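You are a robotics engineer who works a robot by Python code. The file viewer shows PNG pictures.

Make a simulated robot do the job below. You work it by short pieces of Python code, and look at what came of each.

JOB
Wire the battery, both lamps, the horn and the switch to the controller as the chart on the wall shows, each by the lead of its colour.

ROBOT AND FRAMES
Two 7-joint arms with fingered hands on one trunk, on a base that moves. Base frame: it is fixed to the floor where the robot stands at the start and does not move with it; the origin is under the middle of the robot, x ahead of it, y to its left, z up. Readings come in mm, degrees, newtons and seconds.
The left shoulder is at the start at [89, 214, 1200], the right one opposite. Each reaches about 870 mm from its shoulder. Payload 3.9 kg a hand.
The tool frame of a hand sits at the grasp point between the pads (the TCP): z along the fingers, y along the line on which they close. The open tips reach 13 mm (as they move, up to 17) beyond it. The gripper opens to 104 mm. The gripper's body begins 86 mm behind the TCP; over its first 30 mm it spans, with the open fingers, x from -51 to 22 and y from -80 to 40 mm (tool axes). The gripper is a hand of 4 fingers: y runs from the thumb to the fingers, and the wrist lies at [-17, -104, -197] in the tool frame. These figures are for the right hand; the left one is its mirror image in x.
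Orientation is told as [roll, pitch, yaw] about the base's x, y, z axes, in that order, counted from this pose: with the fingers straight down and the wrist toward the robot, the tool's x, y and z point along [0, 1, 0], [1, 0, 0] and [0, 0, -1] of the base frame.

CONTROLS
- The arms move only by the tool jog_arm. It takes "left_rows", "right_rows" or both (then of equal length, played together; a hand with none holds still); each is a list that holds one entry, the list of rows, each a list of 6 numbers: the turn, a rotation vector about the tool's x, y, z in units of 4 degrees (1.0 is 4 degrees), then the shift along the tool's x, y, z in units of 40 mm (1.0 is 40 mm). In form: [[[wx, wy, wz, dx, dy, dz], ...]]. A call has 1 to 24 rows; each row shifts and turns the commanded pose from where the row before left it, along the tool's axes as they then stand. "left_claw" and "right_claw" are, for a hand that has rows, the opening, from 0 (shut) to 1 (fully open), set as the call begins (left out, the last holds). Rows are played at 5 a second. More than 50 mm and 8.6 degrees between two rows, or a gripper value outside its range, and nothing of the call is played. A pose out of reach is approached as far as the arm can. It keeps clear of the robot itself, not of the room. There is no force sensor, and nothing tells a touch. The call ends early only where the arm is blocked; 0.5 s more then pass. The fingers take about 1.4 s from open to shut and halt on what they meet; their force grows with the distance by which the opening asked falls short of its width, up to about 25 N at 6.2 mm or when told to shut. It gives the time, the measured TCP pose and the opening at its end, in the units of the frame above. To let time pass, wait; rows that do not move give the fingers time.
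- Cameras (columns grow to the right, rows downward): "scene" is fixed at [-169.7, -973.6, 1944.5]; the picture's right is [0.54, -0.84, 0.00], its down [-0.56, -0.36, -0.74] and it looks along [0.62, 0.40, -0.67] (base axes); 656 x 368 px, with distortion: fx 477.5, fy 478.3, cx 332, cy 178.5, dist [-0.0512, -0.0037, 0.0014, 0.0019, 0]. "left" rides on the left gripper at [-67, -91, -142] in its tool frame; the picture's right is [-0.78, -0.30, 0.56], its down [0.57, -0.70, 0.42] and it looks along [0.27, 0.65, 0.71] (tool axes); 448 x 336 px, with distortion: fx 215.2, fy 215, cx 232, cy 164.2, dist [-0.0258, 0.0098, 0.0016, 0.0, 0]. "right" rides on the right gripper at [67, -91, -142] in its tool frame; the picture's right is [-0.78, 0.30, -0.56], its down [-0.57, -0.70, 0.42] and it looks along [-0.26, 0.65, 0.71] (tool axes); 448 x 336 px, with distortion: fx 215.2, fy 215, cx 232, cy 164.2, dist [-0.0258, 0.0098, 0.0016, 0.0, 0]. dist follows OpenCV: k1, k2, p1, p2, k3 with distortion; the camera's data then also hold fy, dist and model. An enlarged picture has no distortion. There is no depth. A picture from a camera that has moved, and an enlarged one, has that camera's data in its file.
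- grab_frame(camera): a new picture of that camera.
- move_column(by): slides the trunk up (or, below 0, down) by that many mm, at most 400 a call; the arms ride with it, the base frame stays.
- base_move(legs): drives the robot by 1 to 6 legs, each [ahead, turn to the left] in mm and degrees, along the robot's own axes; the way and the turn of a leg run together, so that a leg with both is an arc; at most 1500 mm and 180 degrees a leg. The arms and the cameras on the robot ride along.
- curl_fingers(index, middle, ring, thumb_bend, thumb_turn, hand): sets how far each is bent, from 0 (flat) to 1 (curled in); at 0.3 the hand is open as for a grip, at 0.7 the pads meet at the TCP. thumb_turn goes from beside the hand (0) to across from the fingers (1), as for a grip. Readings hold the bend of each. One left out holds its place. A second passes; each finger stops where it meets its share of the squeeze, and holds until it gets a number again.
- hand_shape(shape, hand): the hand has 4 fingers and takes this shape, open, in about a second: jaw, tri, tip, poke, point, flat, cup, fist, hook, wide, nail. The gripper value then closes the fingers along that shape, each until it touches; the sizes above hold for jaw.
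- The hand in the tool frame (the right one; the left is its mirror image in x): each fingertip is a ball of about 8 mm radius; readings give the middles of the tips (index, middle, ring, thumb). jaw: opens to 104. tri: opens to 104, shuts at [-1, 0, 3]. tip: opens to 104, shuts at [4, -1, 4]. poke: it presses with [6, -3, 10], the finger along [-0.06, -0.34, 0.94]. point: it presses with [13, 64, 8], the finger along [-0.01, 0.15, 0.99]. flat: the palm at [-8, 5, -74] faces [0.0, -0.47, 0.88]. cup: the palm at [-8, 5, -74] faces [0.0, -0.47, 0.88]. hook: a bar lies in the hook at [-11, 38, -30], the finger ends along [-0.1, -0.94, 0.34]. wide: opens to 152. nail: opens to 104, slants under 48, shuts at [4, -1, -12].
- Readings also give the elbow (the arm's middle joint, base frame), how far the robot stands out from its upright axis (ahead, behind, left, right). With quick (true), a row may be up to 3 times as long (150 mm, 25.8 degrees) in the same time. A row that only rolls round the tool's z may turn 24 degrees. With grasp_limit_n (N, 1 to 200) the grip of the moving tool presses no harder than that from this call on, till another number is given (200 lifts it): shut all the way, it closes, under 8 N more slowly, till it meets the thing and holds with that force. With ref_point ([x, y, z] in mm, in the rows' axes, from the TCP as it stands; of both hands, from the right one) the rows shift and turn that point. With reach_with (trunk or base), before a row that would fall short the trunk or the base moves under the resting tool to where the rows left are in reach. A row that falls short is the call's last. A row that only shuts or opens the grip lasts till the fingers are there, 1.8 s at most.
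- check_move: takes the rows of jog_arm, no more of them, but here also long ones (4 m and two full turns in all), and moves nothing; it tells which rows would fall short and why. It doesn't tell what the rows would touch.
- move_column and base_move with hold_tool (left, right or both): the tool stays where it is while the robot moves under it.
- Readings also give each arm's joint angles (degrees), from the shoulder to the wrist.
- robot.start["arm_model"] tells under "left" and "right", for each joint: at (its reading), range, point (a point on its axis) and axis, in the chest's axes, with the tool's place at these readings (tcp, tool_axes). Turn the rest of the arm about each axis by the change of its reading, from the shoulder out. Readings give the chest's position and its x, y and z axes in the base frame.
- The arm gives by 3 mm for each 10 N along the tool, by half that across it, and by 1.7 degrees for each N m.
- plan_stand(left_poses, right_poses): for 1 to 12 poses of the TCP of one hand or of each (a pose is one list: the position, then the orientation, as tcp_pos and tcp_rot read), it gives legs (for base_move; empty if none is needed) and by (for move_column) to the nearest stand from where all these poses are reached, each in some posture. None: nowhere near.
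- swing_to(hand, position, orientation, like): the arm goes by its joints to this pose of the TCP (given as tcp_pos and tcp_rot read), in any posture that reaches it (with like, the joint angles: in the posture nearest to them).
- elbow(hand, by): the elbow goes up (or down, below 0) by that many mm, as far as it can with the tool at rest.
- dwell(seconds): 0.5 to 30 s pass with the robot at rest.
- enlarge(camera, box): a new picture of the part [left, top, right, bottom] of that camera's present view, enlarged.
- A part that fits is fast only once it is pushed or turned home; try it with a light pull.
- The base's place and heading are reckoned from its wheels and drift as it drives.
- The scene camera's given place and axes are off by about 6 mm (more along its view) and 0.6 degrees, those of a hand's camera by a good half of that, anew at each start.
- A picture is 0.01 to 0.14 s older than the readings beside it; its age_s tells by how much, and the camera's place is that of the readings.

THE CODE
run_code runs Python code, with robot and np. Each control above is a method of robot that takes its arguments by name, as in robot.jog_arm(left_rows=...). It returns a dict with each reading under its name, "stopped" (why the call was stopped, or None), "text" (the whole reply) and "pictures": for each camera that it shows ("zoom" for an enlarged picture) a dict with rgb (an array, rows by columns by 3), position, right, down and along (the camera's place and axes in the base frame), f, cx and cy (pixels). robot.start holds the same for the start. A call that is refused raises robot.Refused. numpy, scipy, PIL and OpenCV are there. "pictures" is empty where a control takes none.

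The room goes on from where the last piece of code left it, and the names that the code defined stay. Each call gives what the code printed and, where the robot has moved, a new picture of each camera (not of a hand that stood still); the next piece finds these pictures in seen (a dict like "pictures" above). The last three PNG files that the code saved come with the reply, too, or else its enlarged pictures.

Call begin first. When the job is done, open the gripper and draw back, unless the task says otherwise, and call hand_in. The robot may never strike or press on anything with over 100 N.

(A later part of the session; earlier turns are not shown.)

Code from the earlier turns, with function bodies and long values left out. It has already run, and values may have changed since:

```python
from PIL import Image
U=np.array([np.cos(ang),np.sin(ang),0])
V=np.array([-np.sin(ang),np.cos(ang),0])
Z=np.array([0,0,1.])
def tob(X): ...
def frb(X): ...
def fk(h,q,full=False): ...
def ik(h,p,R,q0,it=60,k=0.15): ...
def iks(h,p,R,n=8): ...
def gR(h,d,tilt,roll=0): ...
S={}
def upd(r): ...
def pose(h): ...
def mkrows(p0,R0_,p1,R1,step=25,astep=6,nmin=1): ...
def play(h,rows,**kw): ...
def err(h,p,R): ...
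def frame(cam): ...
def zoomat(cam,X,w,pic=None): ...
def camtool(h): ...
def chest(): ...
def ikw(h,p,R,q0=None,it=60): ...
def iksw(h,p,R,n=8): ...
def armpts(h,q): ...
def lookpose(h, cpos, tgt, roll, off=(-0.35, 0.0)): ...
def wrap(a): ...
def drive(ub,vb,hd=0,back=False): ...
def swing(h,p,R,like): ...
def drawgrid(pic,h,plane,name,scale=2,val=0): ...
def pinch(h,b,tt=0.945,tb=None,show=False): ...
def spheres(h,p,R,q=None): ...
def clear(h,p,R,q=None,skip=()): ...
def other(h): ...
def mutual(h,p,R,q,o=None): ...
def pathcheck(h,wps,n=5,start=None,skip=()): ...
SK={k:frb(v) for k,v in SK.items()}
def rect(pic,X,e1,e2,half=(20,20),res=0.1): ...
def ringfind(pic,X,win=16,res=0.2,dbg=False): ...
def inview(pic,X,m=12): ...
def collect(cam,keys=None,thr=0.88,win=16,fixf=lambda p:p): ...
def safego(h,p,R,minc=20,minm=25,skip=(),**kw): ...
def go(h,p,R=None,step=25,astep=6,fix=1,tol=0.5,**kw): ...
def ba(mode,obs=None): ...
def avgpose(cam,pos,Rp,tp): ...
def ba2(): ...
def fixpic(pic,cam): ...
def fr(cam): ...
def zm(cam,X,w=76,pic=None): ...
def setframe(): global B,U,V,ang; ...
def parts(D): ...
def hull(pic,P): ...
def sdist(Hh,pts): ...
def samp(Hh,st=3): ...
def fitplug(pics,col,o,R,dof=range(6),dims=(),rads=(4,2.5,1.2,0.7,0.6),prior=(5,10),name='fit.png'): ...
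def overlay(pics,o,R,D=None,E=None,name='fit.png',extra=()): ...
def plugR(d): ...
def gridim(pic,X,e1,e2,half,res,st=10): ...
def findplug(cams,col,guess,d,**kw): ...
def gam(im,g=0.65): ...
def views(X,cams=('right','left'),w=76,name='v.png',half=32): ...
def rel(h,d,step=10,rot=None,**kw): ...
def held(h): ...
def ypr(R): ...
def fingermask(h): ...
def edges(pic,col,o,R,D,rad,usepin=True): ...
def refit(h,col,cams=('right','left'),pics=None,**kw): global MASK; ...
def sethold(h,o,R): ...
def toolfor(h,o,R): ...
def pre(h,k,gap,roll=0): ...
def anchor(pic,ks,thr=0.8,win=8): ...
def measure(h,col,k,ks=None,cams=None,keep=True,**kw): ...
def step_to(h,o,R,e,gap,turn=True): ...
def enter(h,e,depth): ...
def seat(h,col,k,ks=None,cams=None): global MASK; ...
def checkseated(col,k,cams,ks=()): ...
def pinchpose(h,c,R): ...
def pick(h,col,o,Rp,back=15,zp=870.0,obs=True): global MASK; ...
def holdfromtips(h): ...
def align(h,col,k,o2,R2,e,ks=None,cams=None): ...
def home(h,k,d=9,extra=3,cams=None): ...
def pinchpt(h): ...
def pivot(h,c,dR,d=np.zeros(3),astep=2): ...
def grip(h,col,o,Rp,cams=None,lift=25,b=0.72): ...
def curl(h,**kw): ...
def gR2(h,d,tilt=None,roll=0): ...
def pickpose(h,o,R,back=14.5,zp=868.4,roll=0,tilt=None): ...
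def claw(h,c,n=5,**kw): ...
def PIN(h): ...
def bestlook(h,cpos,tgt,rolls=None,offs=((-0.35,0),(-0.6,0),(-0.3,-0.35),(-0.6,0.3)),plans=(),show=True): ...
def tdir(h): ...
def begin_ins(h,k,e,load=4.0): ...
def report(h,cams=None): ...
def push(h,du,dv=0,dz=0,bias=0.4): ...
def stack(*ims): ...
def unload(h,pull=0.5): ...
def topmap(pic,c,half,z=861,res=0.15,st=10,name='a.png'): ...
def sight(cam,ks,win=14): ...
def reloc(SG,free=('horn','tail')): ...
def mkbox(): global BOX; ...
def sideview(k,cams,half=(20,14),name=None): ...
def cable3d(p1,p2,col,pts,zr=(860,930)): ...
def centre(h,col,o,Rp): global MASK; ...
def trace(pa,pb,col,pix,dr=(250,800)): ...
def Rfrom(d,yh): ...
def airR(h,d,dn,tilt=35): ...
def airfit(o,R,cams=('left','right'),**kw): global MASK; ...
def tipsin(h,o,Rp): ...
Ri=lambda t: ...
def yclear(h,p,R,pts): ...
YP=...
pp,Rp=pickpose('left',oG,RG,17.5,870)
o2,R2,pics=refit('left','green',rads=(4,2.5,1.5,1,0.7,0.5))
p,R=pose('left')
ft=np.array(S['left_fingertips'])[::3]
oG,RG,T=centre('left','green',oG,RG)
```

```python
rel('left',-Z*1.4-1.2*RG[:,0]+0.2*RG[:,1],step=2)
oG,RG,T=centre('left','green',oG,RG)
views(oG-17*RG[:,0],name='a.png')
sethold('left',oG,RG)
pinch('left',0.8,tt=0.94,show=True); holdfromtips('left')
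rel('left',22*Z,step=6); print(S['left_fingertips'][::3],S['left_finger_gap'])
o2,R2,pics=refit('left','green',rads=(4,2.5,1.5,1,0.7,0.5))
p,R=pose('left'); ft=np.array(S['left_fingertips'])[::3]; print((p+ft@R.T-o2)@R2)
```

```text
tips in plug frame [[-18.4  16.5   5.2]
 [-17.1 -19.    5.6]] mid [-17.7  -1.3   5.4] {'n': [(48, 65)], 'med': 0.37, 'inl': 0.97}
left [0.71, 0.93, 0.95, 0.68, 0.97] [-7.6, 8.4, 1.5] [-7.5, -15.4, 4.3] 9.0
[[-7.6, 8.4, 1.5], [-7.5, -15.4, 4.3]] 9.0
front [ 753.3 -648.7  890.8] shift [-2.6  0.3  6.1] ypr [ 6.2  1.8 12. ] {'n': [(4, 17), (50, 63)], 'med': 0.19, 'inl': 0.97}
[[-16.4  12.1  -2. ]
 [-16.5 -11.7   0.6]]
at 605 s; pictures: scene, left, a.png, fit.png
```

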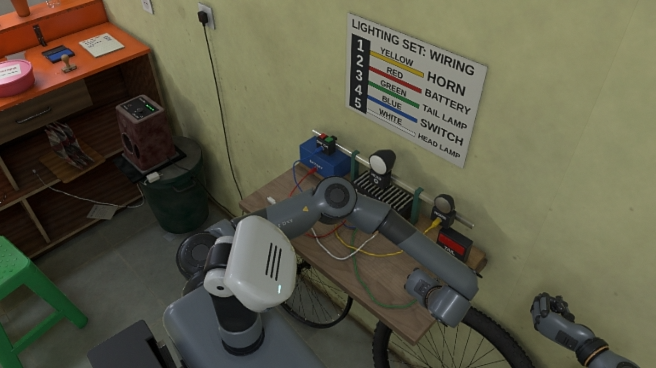

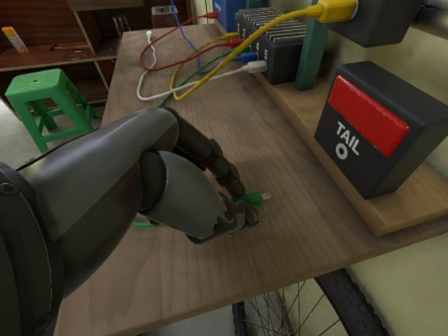

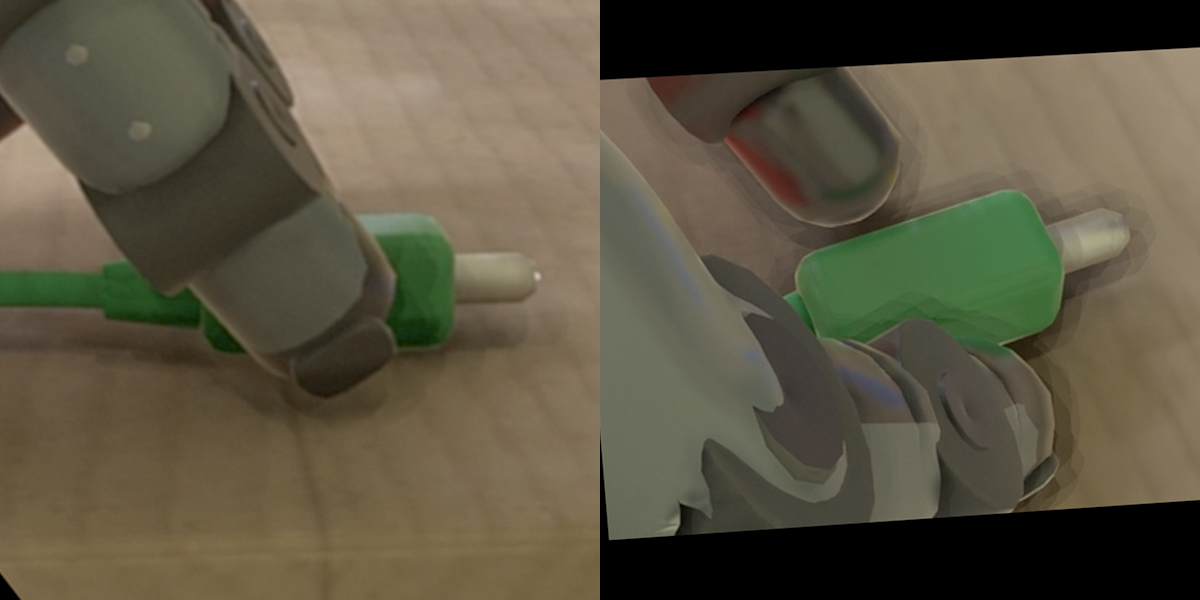

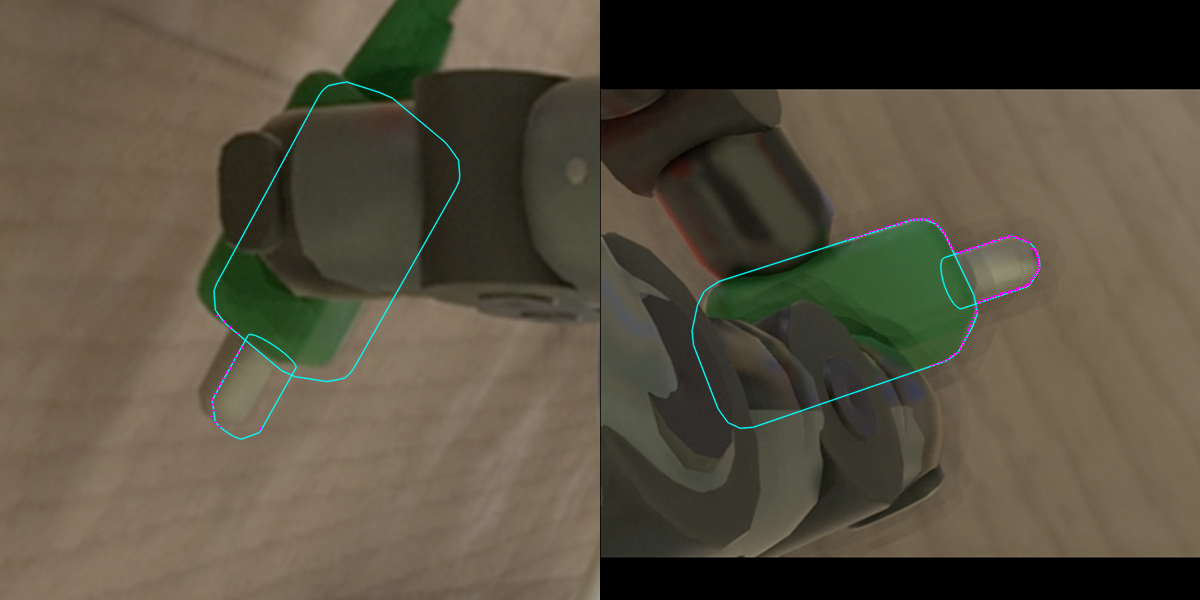

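```python
rayL=(o2-pics[1]['position']); rayL/=np.linalg.norm(rayL); sethold('left',o2+rayL*2.8,R2)
o2,R2,pics=refit('left','green',rads=(2,1.5,1,0.7,0.5),name=None); sethold('left',o2,R2)
rollG=ypr(R2)[2]+6
wa=pre('left','tail',45,rollG); wb=pre('left','tail',14,rollG); we=pre('left','tail',-9,rollG)
cs=pathcheck('left',[wa,wb,we]); print(cs,[yclear('left',*w,YP)[0] for w in (wa,wb,we)])
go('left',*wa,step=12,fix=0); go('left',*wb,step=8,fix=0); print(S['left_joint angles'])
lp=bestlook('right',frb([712,-1070,985]),SK['tail']-15*U); safego('right',*lp)
o2,R2,e=measure('left','green','tail',rads=(3,2,1.5,1,0.7,0.5))
sideview('tail',('left','right'),half=(40,20),name='s.png');
```

```text
front [ 754.2 -647.4  888.6] shift [ 0.1 -0.   0.1] ypr [5.6 1.1 9.6] {'n': [(7, 22), (51, 63)], 'med': 0.13, 'inl': 0.97}
[{'err': 0.0, 'marg': 21, 'clear': (25.0, 0, 4), 'mut': 108.9, 'q': array([ 105.,   14., -114.,   68., -102.,   91.,   -3.])}, {'err': 0.0, 'marg': 24, 'clear': (29.7, 1, 4), 'mut': 97.6, 'q': array([ 103.,   13., -113.,   61., -105.,   91.,   -9.])}, {'err': 0.0, 'marg': 25, 'clear': (6.7, 1, 4), 'mut': 89.6, 'q': array([ 100.,   12., -112.,   54., -107.,   90.,  -13.])}] [17.7, 11.9, 13.9]
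[100.1, 14.8, -108.6, 61.4, -110.1, 93.2, -9.2]
look right (-120, (-0.3, -0.35), 121.0, 118.3, 48, 4)
left anchor [-0.1 -1.1 -0.8] right anchor [ 0.8 -0.5 -1.3] front [ 818.7 -628.7  899.8] shift [ 0.1 -0.7 -2.3] ypr [-0.  -0.6 14.8] {'n': [(42, 58), (25, 29)], 'med': 0.07, 'inl': 1.0}
TIP-socket (u,v,z) [-12.92  -0.94  -1.85] gap 9.0
at 608 s; pictures: scene, right, left, fit.png, s.png
```

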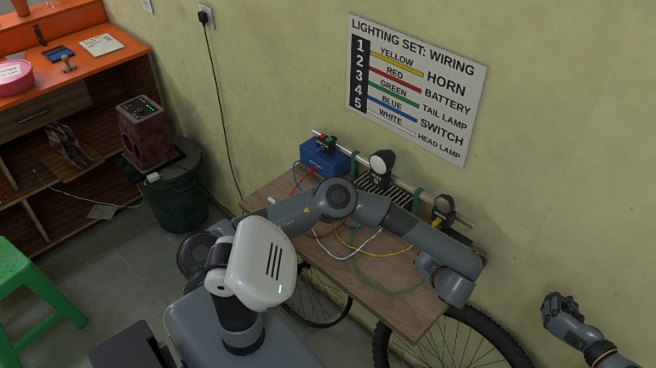

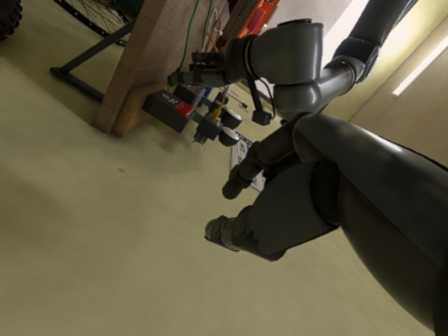

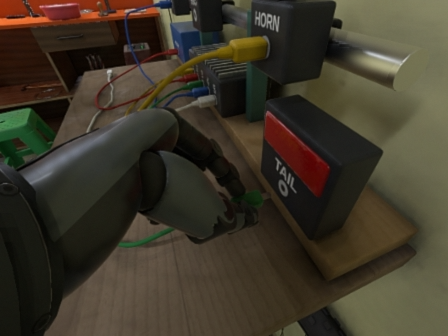

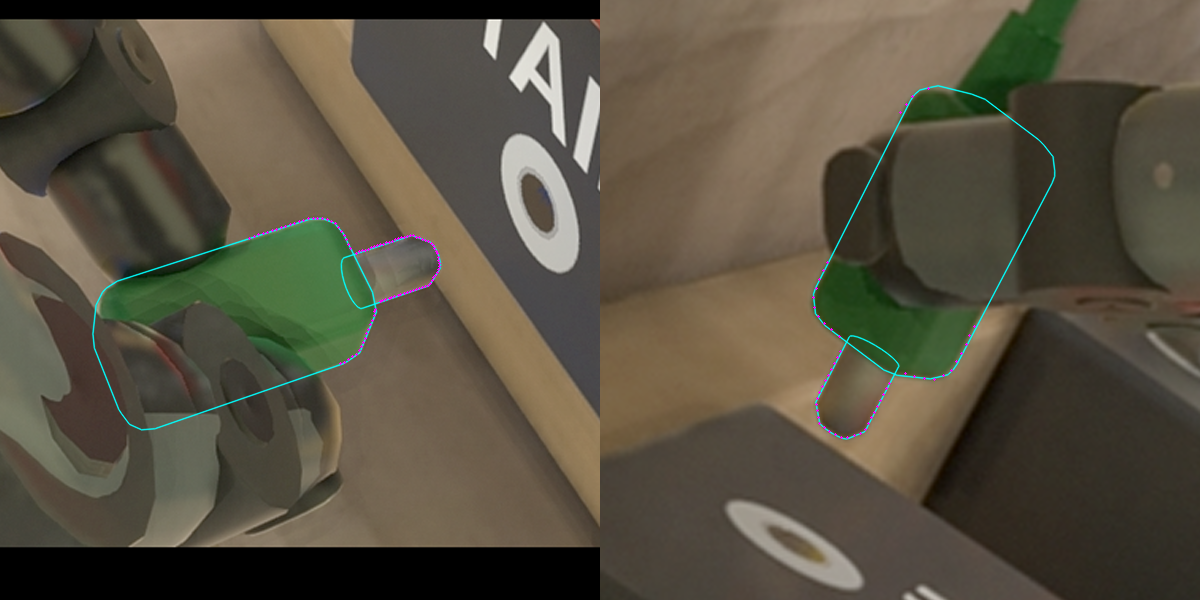

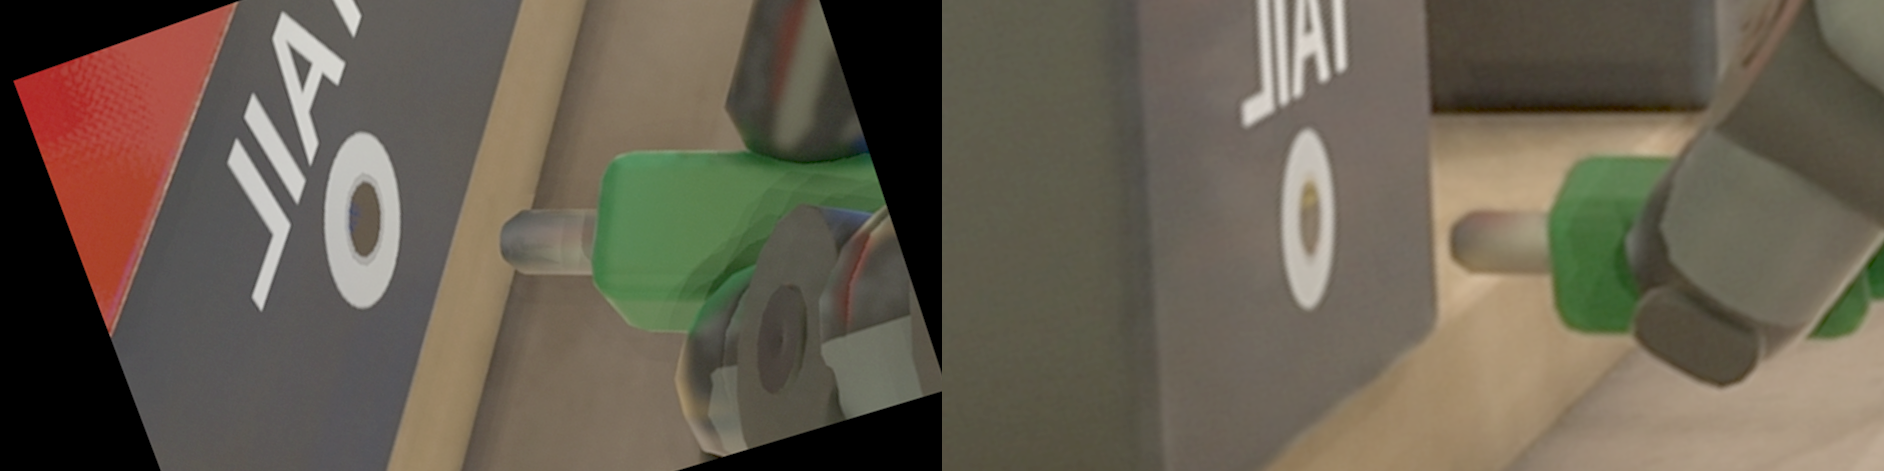

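```python
o2,R2,e=align('left','green','tail',o2,R2,e)
if np.hypot(e[1],e[2])<1.2:
    a=begin_ins('left','tail',e*[1,.8,.7]); b=push('left',3,bias=0.2); stack(a,b)
```

```text
left anchor [-0.7 -1.1 -1.2] right anchor [ 0.9 -0.3 -0.4] front [ 822.4 -627.5  901.8] shift [-1.2 -1.  -0.8] ypr [-0.2 -0.8 14.6] {'n': [(37, 57), (24, 24)], 'med': 0.19, 'inl': 0.98}
TIP-socket (u,v,z) [-9.26  0.23  0.24] gap 9.0
left anchor [-0.1 -0.8 -0.6] right anchor [ 0.9 -0.3 -0.5] front [ 827.9 -627.9  901.5] shift [0.9 0.4 0.3] ypr [-0.3 -1.  14.2] {'n': [(40, 52), (24, 28)], 'med': 0.22, 'inl': 0.97}
TIP-socket (u,v,z) [-3.7  -0.21 -0.02] gap 9.0
cmd [ 7.8  0.1 -1.7] hand [ 4.4 -0.9 -1.6] pinch [-22.4  -1.    3.4] [[-8.0, 9.8, 0.4], [-7.5, -15.4, 4.3]] 8.9
cmd [10.8  0.2 -2.3] hand [ 6.1 -0.5 -2.3] pinch [-21.7  -1.4   2. ] [[-8.1, 7.4, 0.8], [-5.2, -14.9, 3.7]] 8.7
at 612 s; pictures: scene, left, fit.png, a.png
```

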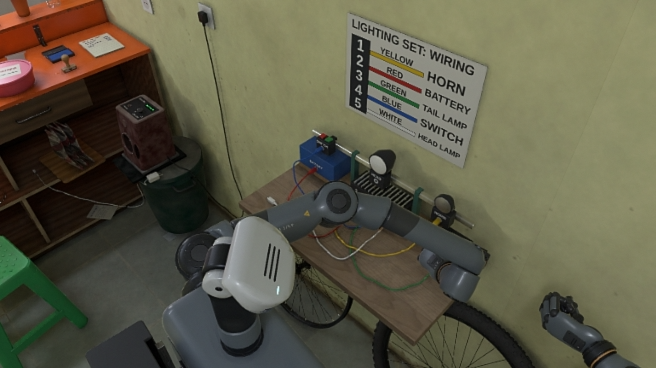

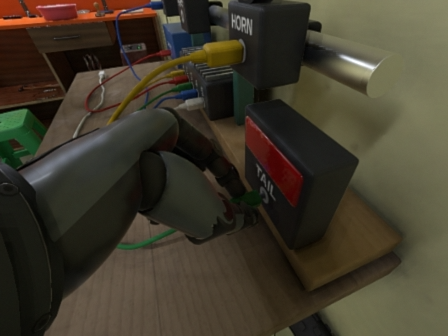

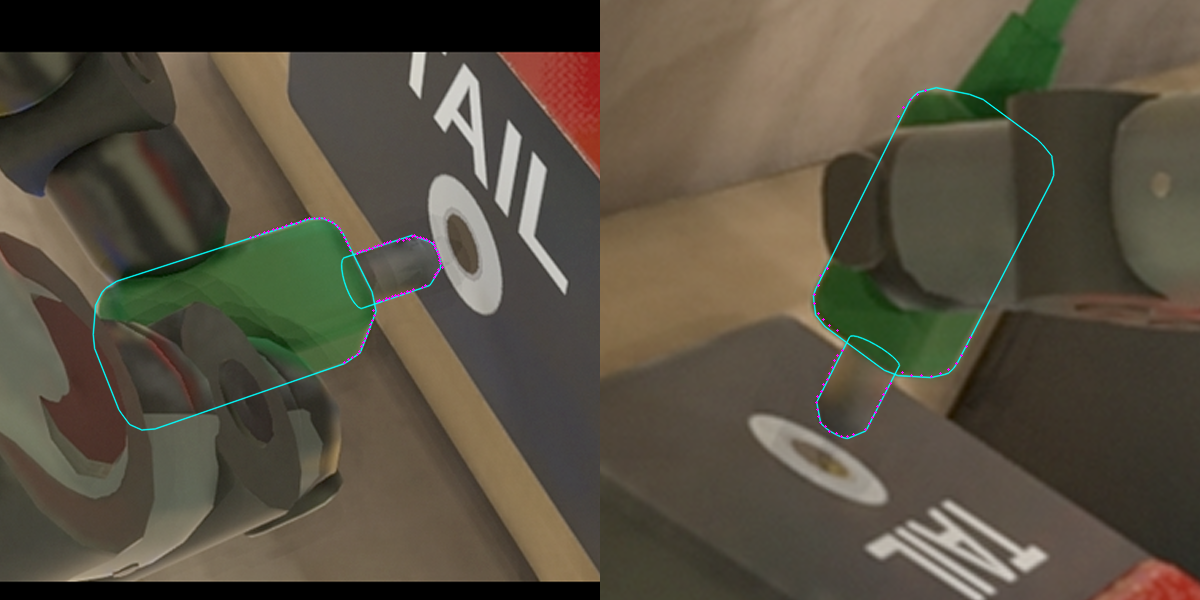

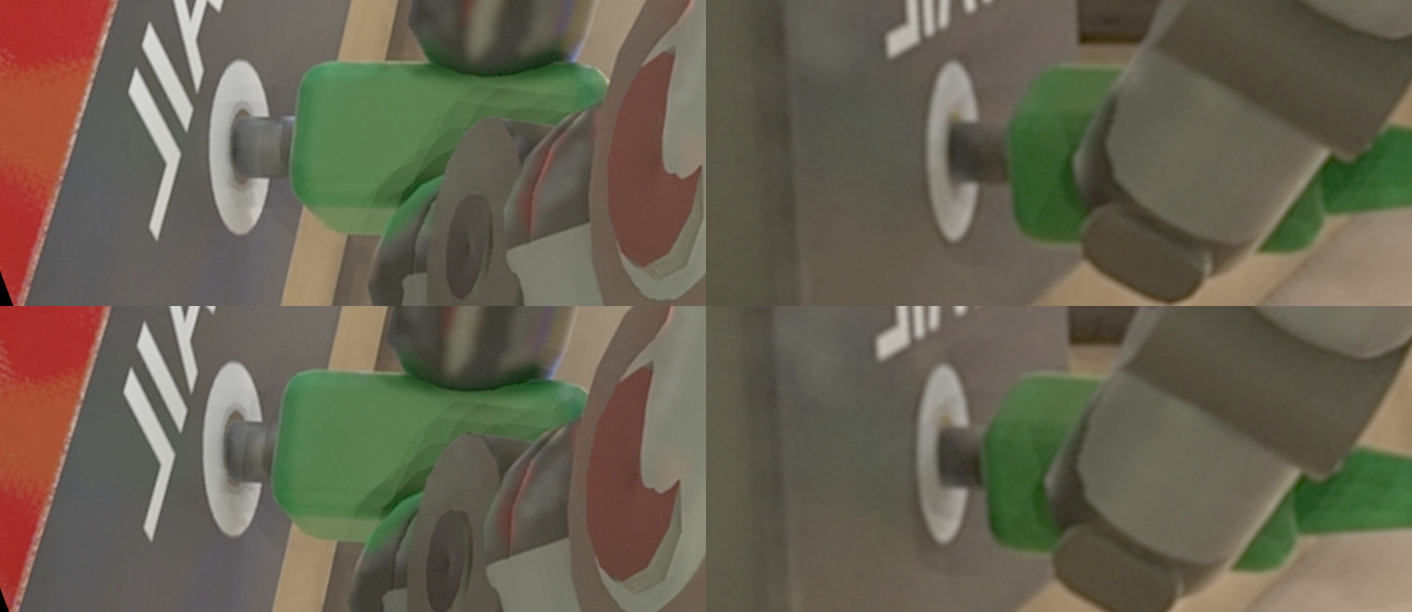

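```python
a=push('left',2.2,dv=0.4,dz=0.9,bias=0); b=push('left',2,dv=0.2,dz=0.2,bias=0); stack(a,b)
```

```text
cmd [13.   0.6 -1.4] hand [ 8.1 -0.4 -0.1] pinch [-19.7  -1.3   4.2] [[-8.1, 7.4, 0.8], [-5.2, -14.9, 3.7]] 8.7
cmd [15.   0.8 -1.2] hand [ 9.4 -0.   0.6] pinch [-18.4  -1.4   5.1] [[-8.1, 7.4, 0.8], [-5.5, -15.7, 3.4]] 8.7
at 614 s; pictures: scene, left, a.png
```

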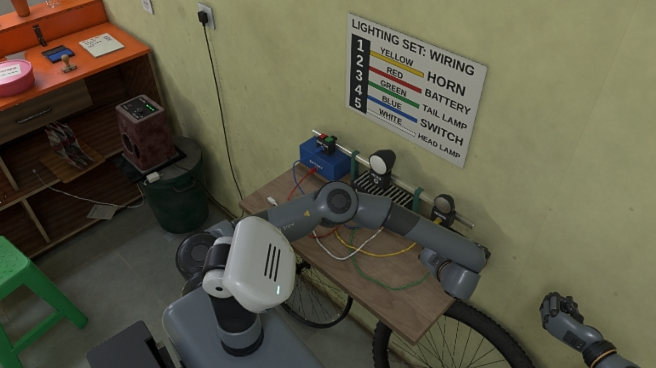

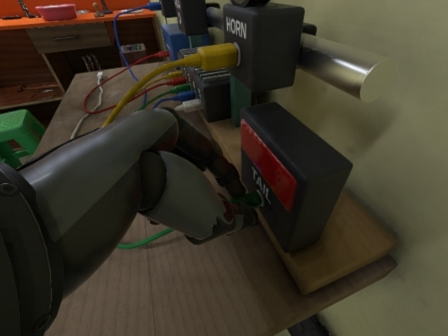

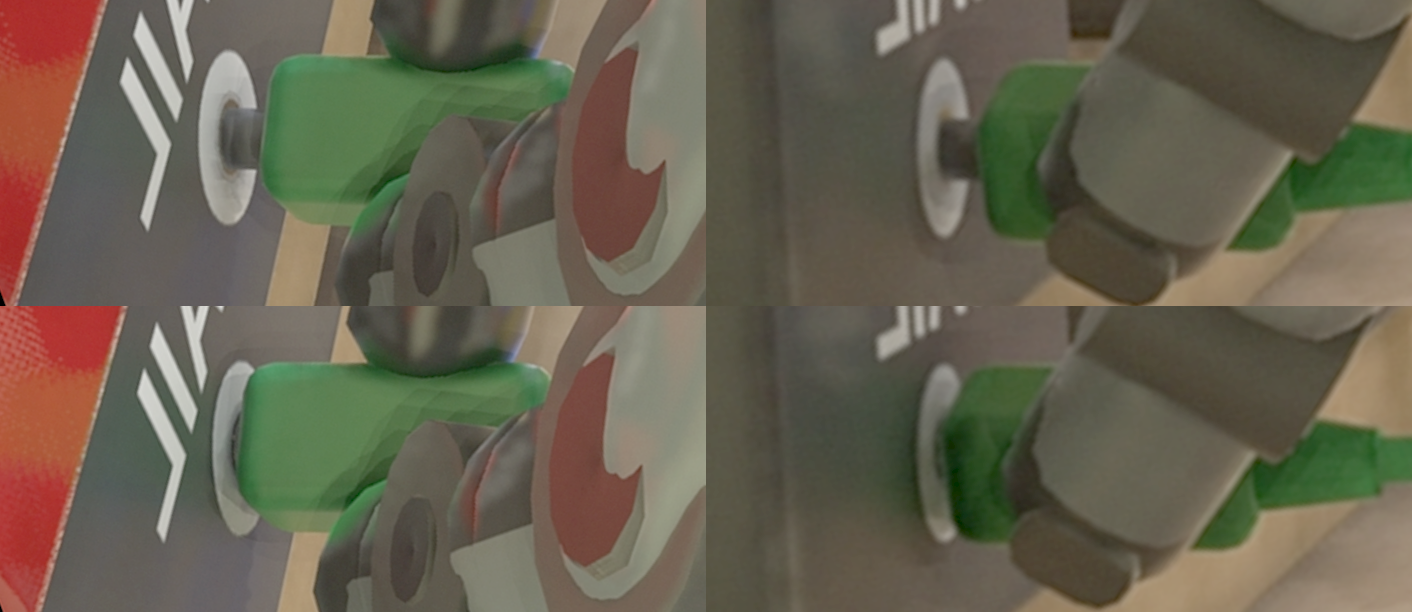

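```python
a=push('left',1.6,bias=0); b=push('left',1.3,bias=0); stack(a,b)
```

```text
cmd [16.6  0.8 -1.2] hand [11.4  0.7 -0. ] pinch [-16.4  -0.6   4.5] [[-8.1, 7.4, 0.8], [-5.5, -15.7, 3.4]] 8.7
cmd [17.9  0.8 -1.2] hand [11.7  0.7  0.1] pinch [-16.1  -0.6   4.6] [[-8.1, 7.4, 0.8], [-5.5, -15.7, 3.4]] 8.7
at 615 s; pictures: scene, a.png
```

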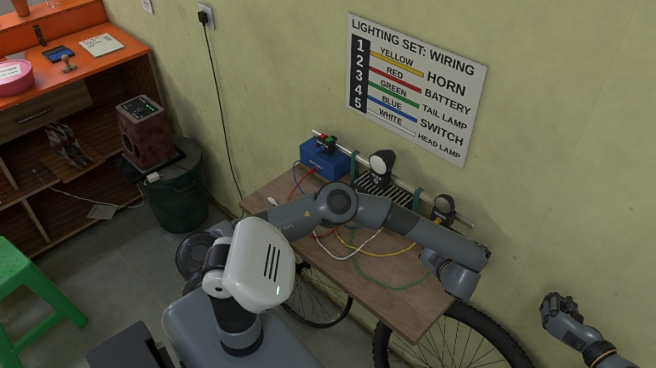

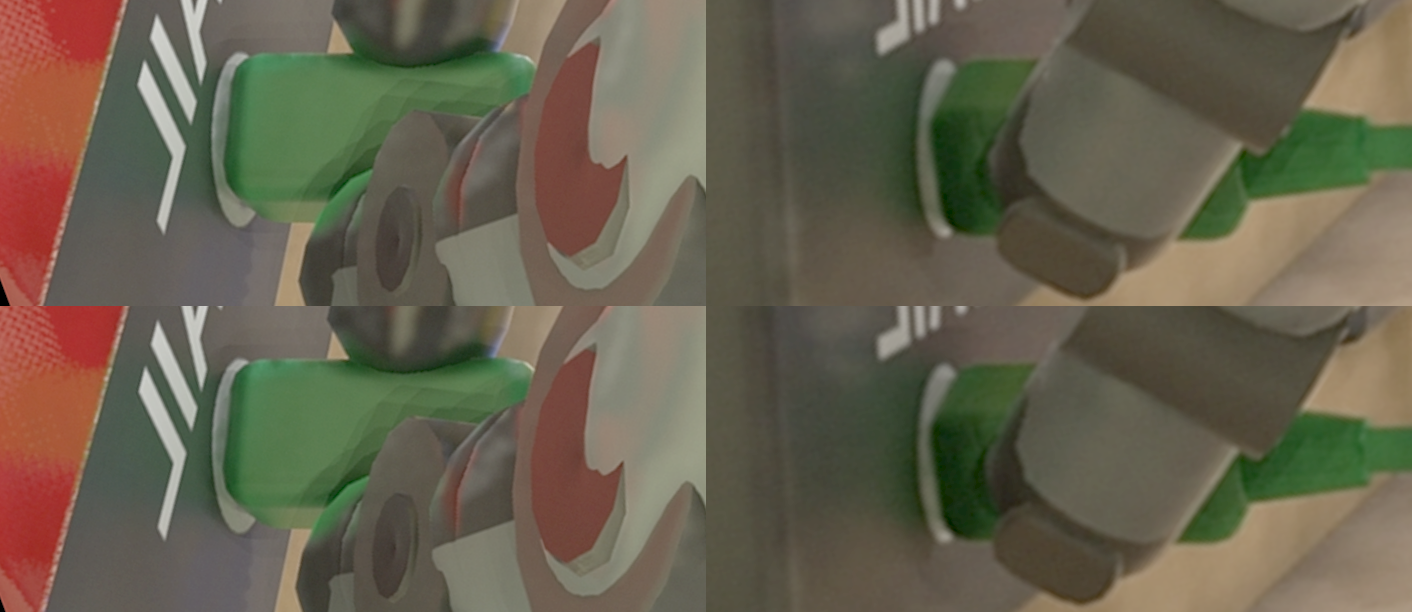

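```python
a=unload('left'); pinch('left',0.645,tb=0.62,tt=0.94,show=True)
b=report('left'); p,R=pose('left')
d1=-20*tdir('left')-5*U; d2=d1+frb([-25,-35,8]); d3=d2+frb([-60,-20,40]); print(tob(d1),[yclear('left',p+d,R,YP)[0] for d in (0*d1,d1/2,d1,(d1+d2)/2,d2,d3)])
if S['left_finger_gap']>17 and yclear('left',p+d1,R,YP)[0]>2:
    rel('left',d1,step=6); rel('left',d2-d1,step=12); rel('left',d3-d2,step=20)
c=sideview('tail',('left','right'),half=(30,13)); stack(a,b,c)
```

```text
cmd [11.2  0.7  0.1] hand [9.  0.7 0.5] pinch [-18.3  -0.9   5.2] [[-8.1, 7.4, 0.8], [-6.6, -16.1, 3.7]] 9.2
left [0.64, 0.93, 0.95, 0.63, 0.96] [-8.5, 15.6, 3.3] [-8.6, -21.4, 3.9] 21.2
cmd [11.2  0.7  0.1] hand [11.4  1.5  0.4] pinch [-14.1   1.2   4.9] [[-8.5, 15.6, 3.3], [-8.6, -21.4, 3.9]] 21.2
[-5.  -1.3 20. ] [11.4, 9.1, 11.1, 23.3, 36.7, 75.6]
at 621 s; pictures: scene, left, a.png
```

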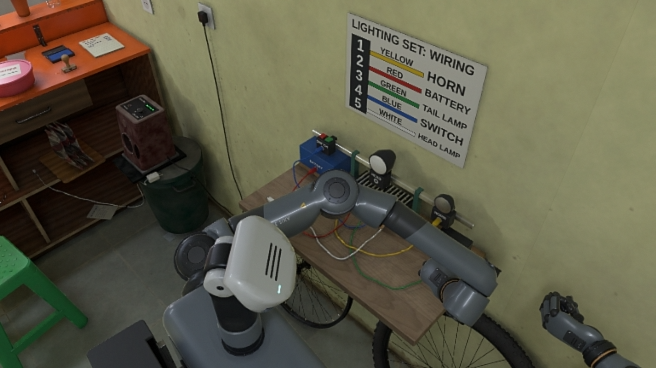

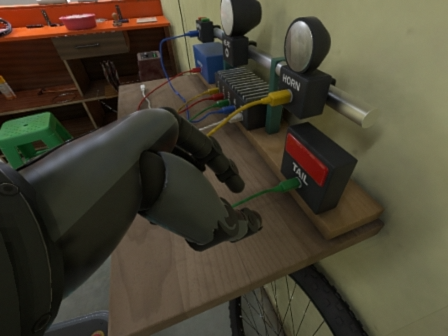

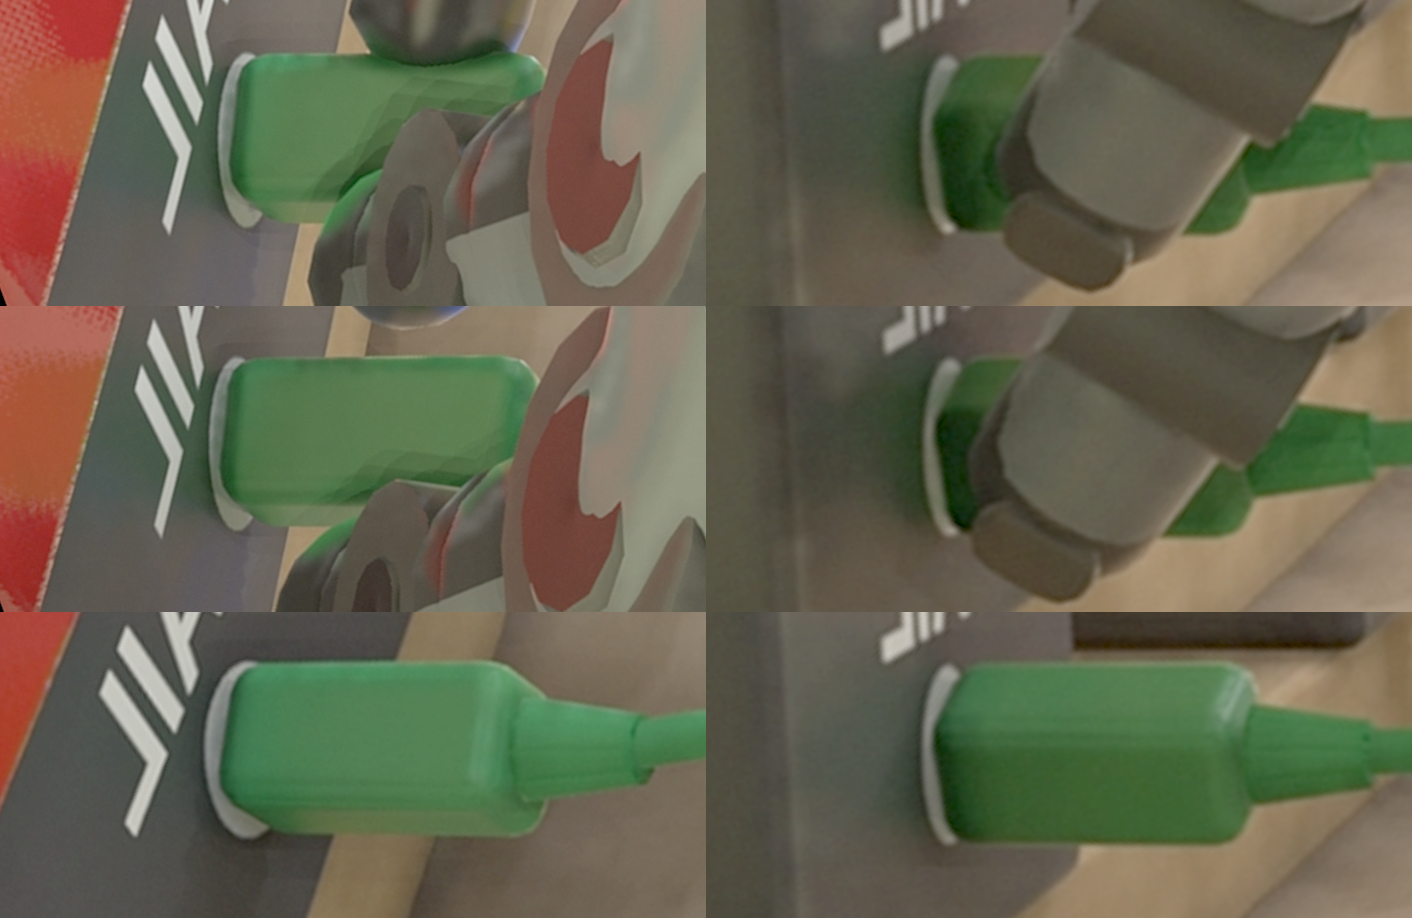

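```python
p,R=pose('left'); wa=(p+frb([-60,30,130]),R); wb=pinchpose('left',[600,-420,1170],gR('left',U,38))
print(pathcheck('left',[wa,wb])); go('left',*wa,step=30,fix=0); go('left',*wb,step=35,fix=0)
print({k:v for k,v in S.items() if k not in('pictures','text')})
```

```text
[{'err': 0.0, 'marg': 15, 'clear': (107.1, 2, 4), 'mut': 117.1, 'q': array([ 136.,   24., -112.,   87.,  -80.,  100.,   -6.])}, {'err': 0.0, 'marg': 5, 'clear': (172.6, 4, 4), 'mut': 223.5, 'q': array([ 139.,   82., -105.,  132.,  -92.,  110.,   -9.])}]
{'stopped': None, 'time_s': 625.2, 'left_tcp_pos': [501.7, -525.2, 1167.5], 'left_tcp_rot': [-38.0, 0.1, 79.4], 'left_finger_gap': 21.0, 'left_shape': 'fingers', 'left_bend': [0.64, 0.93, 0.95, 0.63, 0.96], 'left_fingertips': [[-8.5, 14.6, 4.0], [11.1, -3.1, -45.9], [29.8, -6.3, -54.0], [-8.6, -21.4, 3.9]], 'left_joint angles': [151.5, 79.1, -118.9, 131.5, -88.8, 104.4, -8.7], 'left_elbow': [315.3, -272.4, 1406.7], 'right_tcp_pos': [615.4, -1056.1, 1043.1], 'right_tcp_rot': [-85.8, -1.6, 106.3], 'right_finger_gap': 21.3, 'right_shape': 'fingers', 'right_bend': [0.65, 0.93, 0.95, 0.65, 0.96], 'right_fingertips': [[9.0, 14.9, 4.1], [-11.4, -2.1, -46.3], [-30.1, -8.4, -54.8], [7.3, -20.9, 5.8]], 'right_joint angles': [34.5, 58.7, -32.2, 65.3, -22.7, 66.8, -1.9], 'right_elbow': [127.7, -1104.5, 1058.1], "right joints allow a turn about the tool's z of": [150.0, -160.0], 'trunk travel left (down, up)': [-620.0, 320.0], 'robot x, y, heading': [38.5, -609.6, -16.7], 'stands out': [710.0, 237.0, 480.0, 525.0], 'chest position': [37.0, -611.5, 1167.9], 'chest axes': [[0.9572, -0.2896, -0.0005], [0.2896, 0.9572, 0.0009], [0.0002, -0.001, 1.0]], 'taken': '', "left joints allow a turn about the tool's z of": [30.0, -220.0]}
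at 625 s; pictures: scene, left
```

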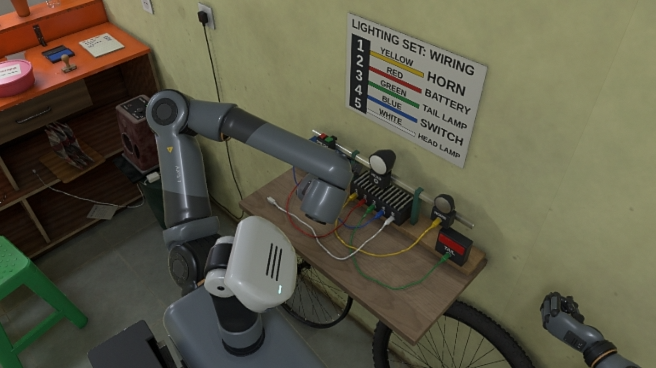

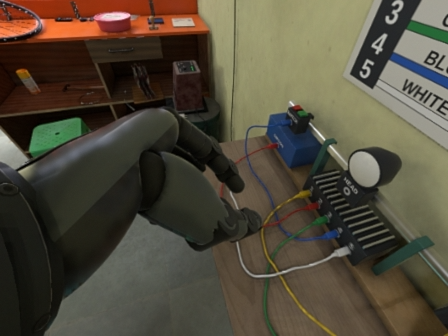

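```python
ps2=zm('scene',frb([700,-250,860]),200); topmap(ps2,(700,-250),(260,130),res=0.4,st=50,name='b.png')
q0=[95,60,-100,100,-118,88,-15]
def tryik(c,yaw,tilt,seed=None):
    d=U*np.cos(np.radians(yaw))+V*np.sin(np.radians(yaw));p,R=pinchpose('left',c,gR('left',d,tilt));q,e,m=ikw('left',p,R,seed or q0,60);print(c,yaw,tilt,np.round(q),round(e,1),round(m),clear('left',p,R,q));return list(q)
for yaw in (0,20,35,50,65,90): tryik([640,-110,870],yaw,35)
s=None
for yaw in (-45,-90,-120,-150,-180): s=tryik([660,-90,870],yaw,10,s)
tryik([823,-357,1007],0,35); tryik([700,-330,1000],0,35);tryik([620,-200,950],20,35)
```

```text
[640, -110, 870] 0 35 [  49.  114.  -82.  122. -146.   59.  -17.] 0.0 18 (1.9, 0, 4)
[640, -110, 870] 20 35 [  59.  104.  -87.  117. -137.   78.   -7.] 0.0 27 (1.9, 0, 4)
[640, -110, 870] 35 35 [  68.   97.  -94.  109. -128.   88.    1.] 0.0 27 (1.9, 0, 4)
[640, -110, 870] 50 35 [  74.   89. -100.  100. -117.   94.    9.] 0.0 21 (1.9, 0, 4)
[640, -110, 870] 65 35 [  77.   83. -105.   88. -106.   98.   15.] 0.0 17 (1.9, 0, 4)
[640, -110, 870] 90 35 [  78.   74. -108.   68.  -88.  103.   23.] 0.0 12 (1.9, 0, 4)
[660, -90, 870] -45 10 [  53.  117.  -86.  103. -111.   29. -102.] 0.0 30 (1.6, 0, 4)
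[660, -90, 870] -90 10 [  86.  112. -136.   86.   -2.   24. -172.] 456.4 0 (1.6, 0, 4)
[660, -90, 870] -120 10 [   2.   70.    5.   54.  -73.   74. -172.] 420.0 0 (1.6, 0, 4)
[660, -90, 870] -150 10 [  47.   61.  -23.    2.  -81.   96. -172.] 681.4 0 (1.6, 0, 4)
[660, -90, 870] -180 10 [  61.   52.  -43.    2.  -81.  104. -172.] 839.9 0 (1.6, 0, 4)
[823, -357, 1007] 0 35 [ 102.   69. -103.   96. -119.   86.  -22.] 0.0 29 (8.3, 2, 4)
[700, -330, 1000] 0 35 [  99.   88. -100.  125. -123.   94.  -14.] 0.0 19 (131.3, 2, 4)
[620, -200, 950] 20 35 [  74.  105.  -88.  131. -128.   96.   -6.] 0.0 13 (81.9, 0, 4)
at 625 s; pictures: b.png
```

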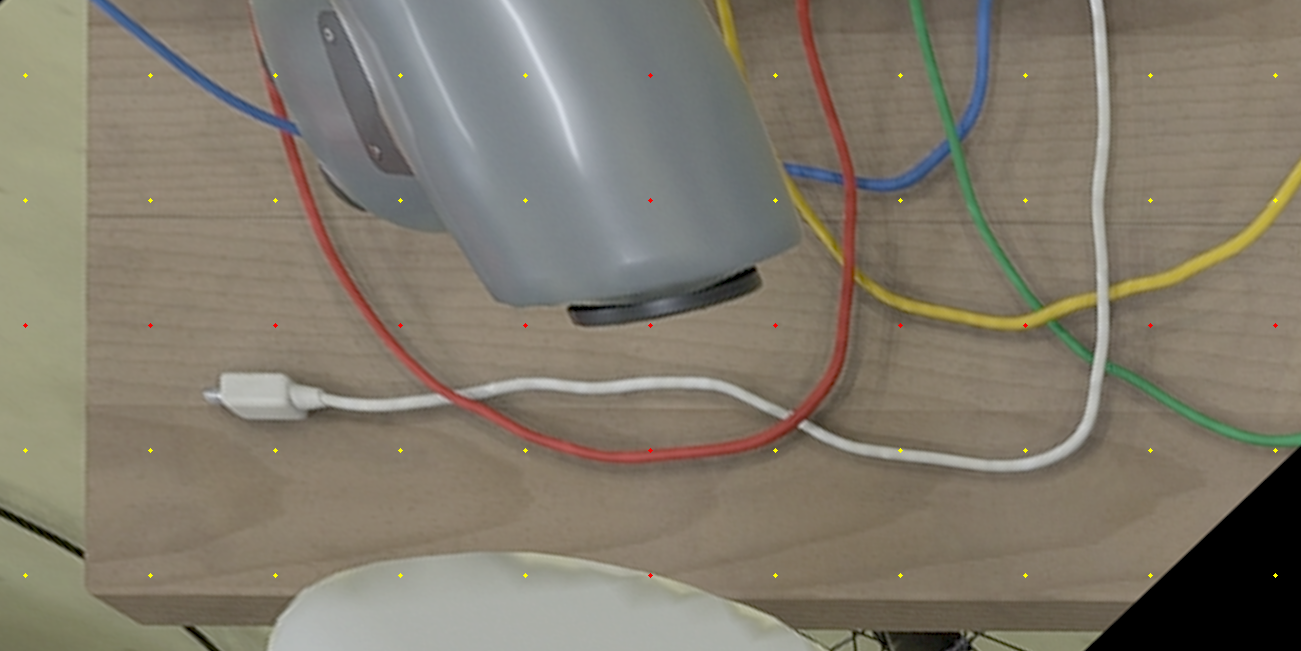

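```python
wa=pinchpose('left',[640,-250,1090],gR('left',U,33)); wb=pinchpose('left',[635,-95,965],gR('left',U,28))
cs=pathcheck('left',[wa,wb]); print(cs)
go('left',*wa,step=35,fix=0); pA=zm('left',frb([730,-140,930]),200)
go('left',*wb,step=25,fix=0); print(S['left_joint angles'])
pB=zm('left',frb([720,-140,920]),260); pl=zm('left',frb([665,-130,862]),200); topmap(pl,(665,-130),(110,80),res=0.2,st=20,name='a.png')
pS=zm('scene',frb([730,-140,930]),110); Image.fromarray(pS['rgb']).resize((1312,746)).save('b.png')
Image.fromarray(np.hstack([pA['rgb'],pB['rgb']])).resize((1792,666)).save('c.png')
```

```text
[{'err': 0.0, 'marg': 6, 'clear': (198.5, 3, 0), 'mut': 351.7, 'q': array([  93.,  117.,  -79.,  135., -114.,   95.,  -38.])}, {'err': 0.0, 'marg': 10, 'clear': (96.8, 0, 4), 'mut': 421.4, 'q': array([  50.,  127.,  -70.,  122., -121.,   59.,  -42.])}]
[109.8, 132.2, -121.6, 122.2, -132.8, 70.5, -54.2]
at 629 s; pictures: scene, left, a.png, b.png, c.png
```

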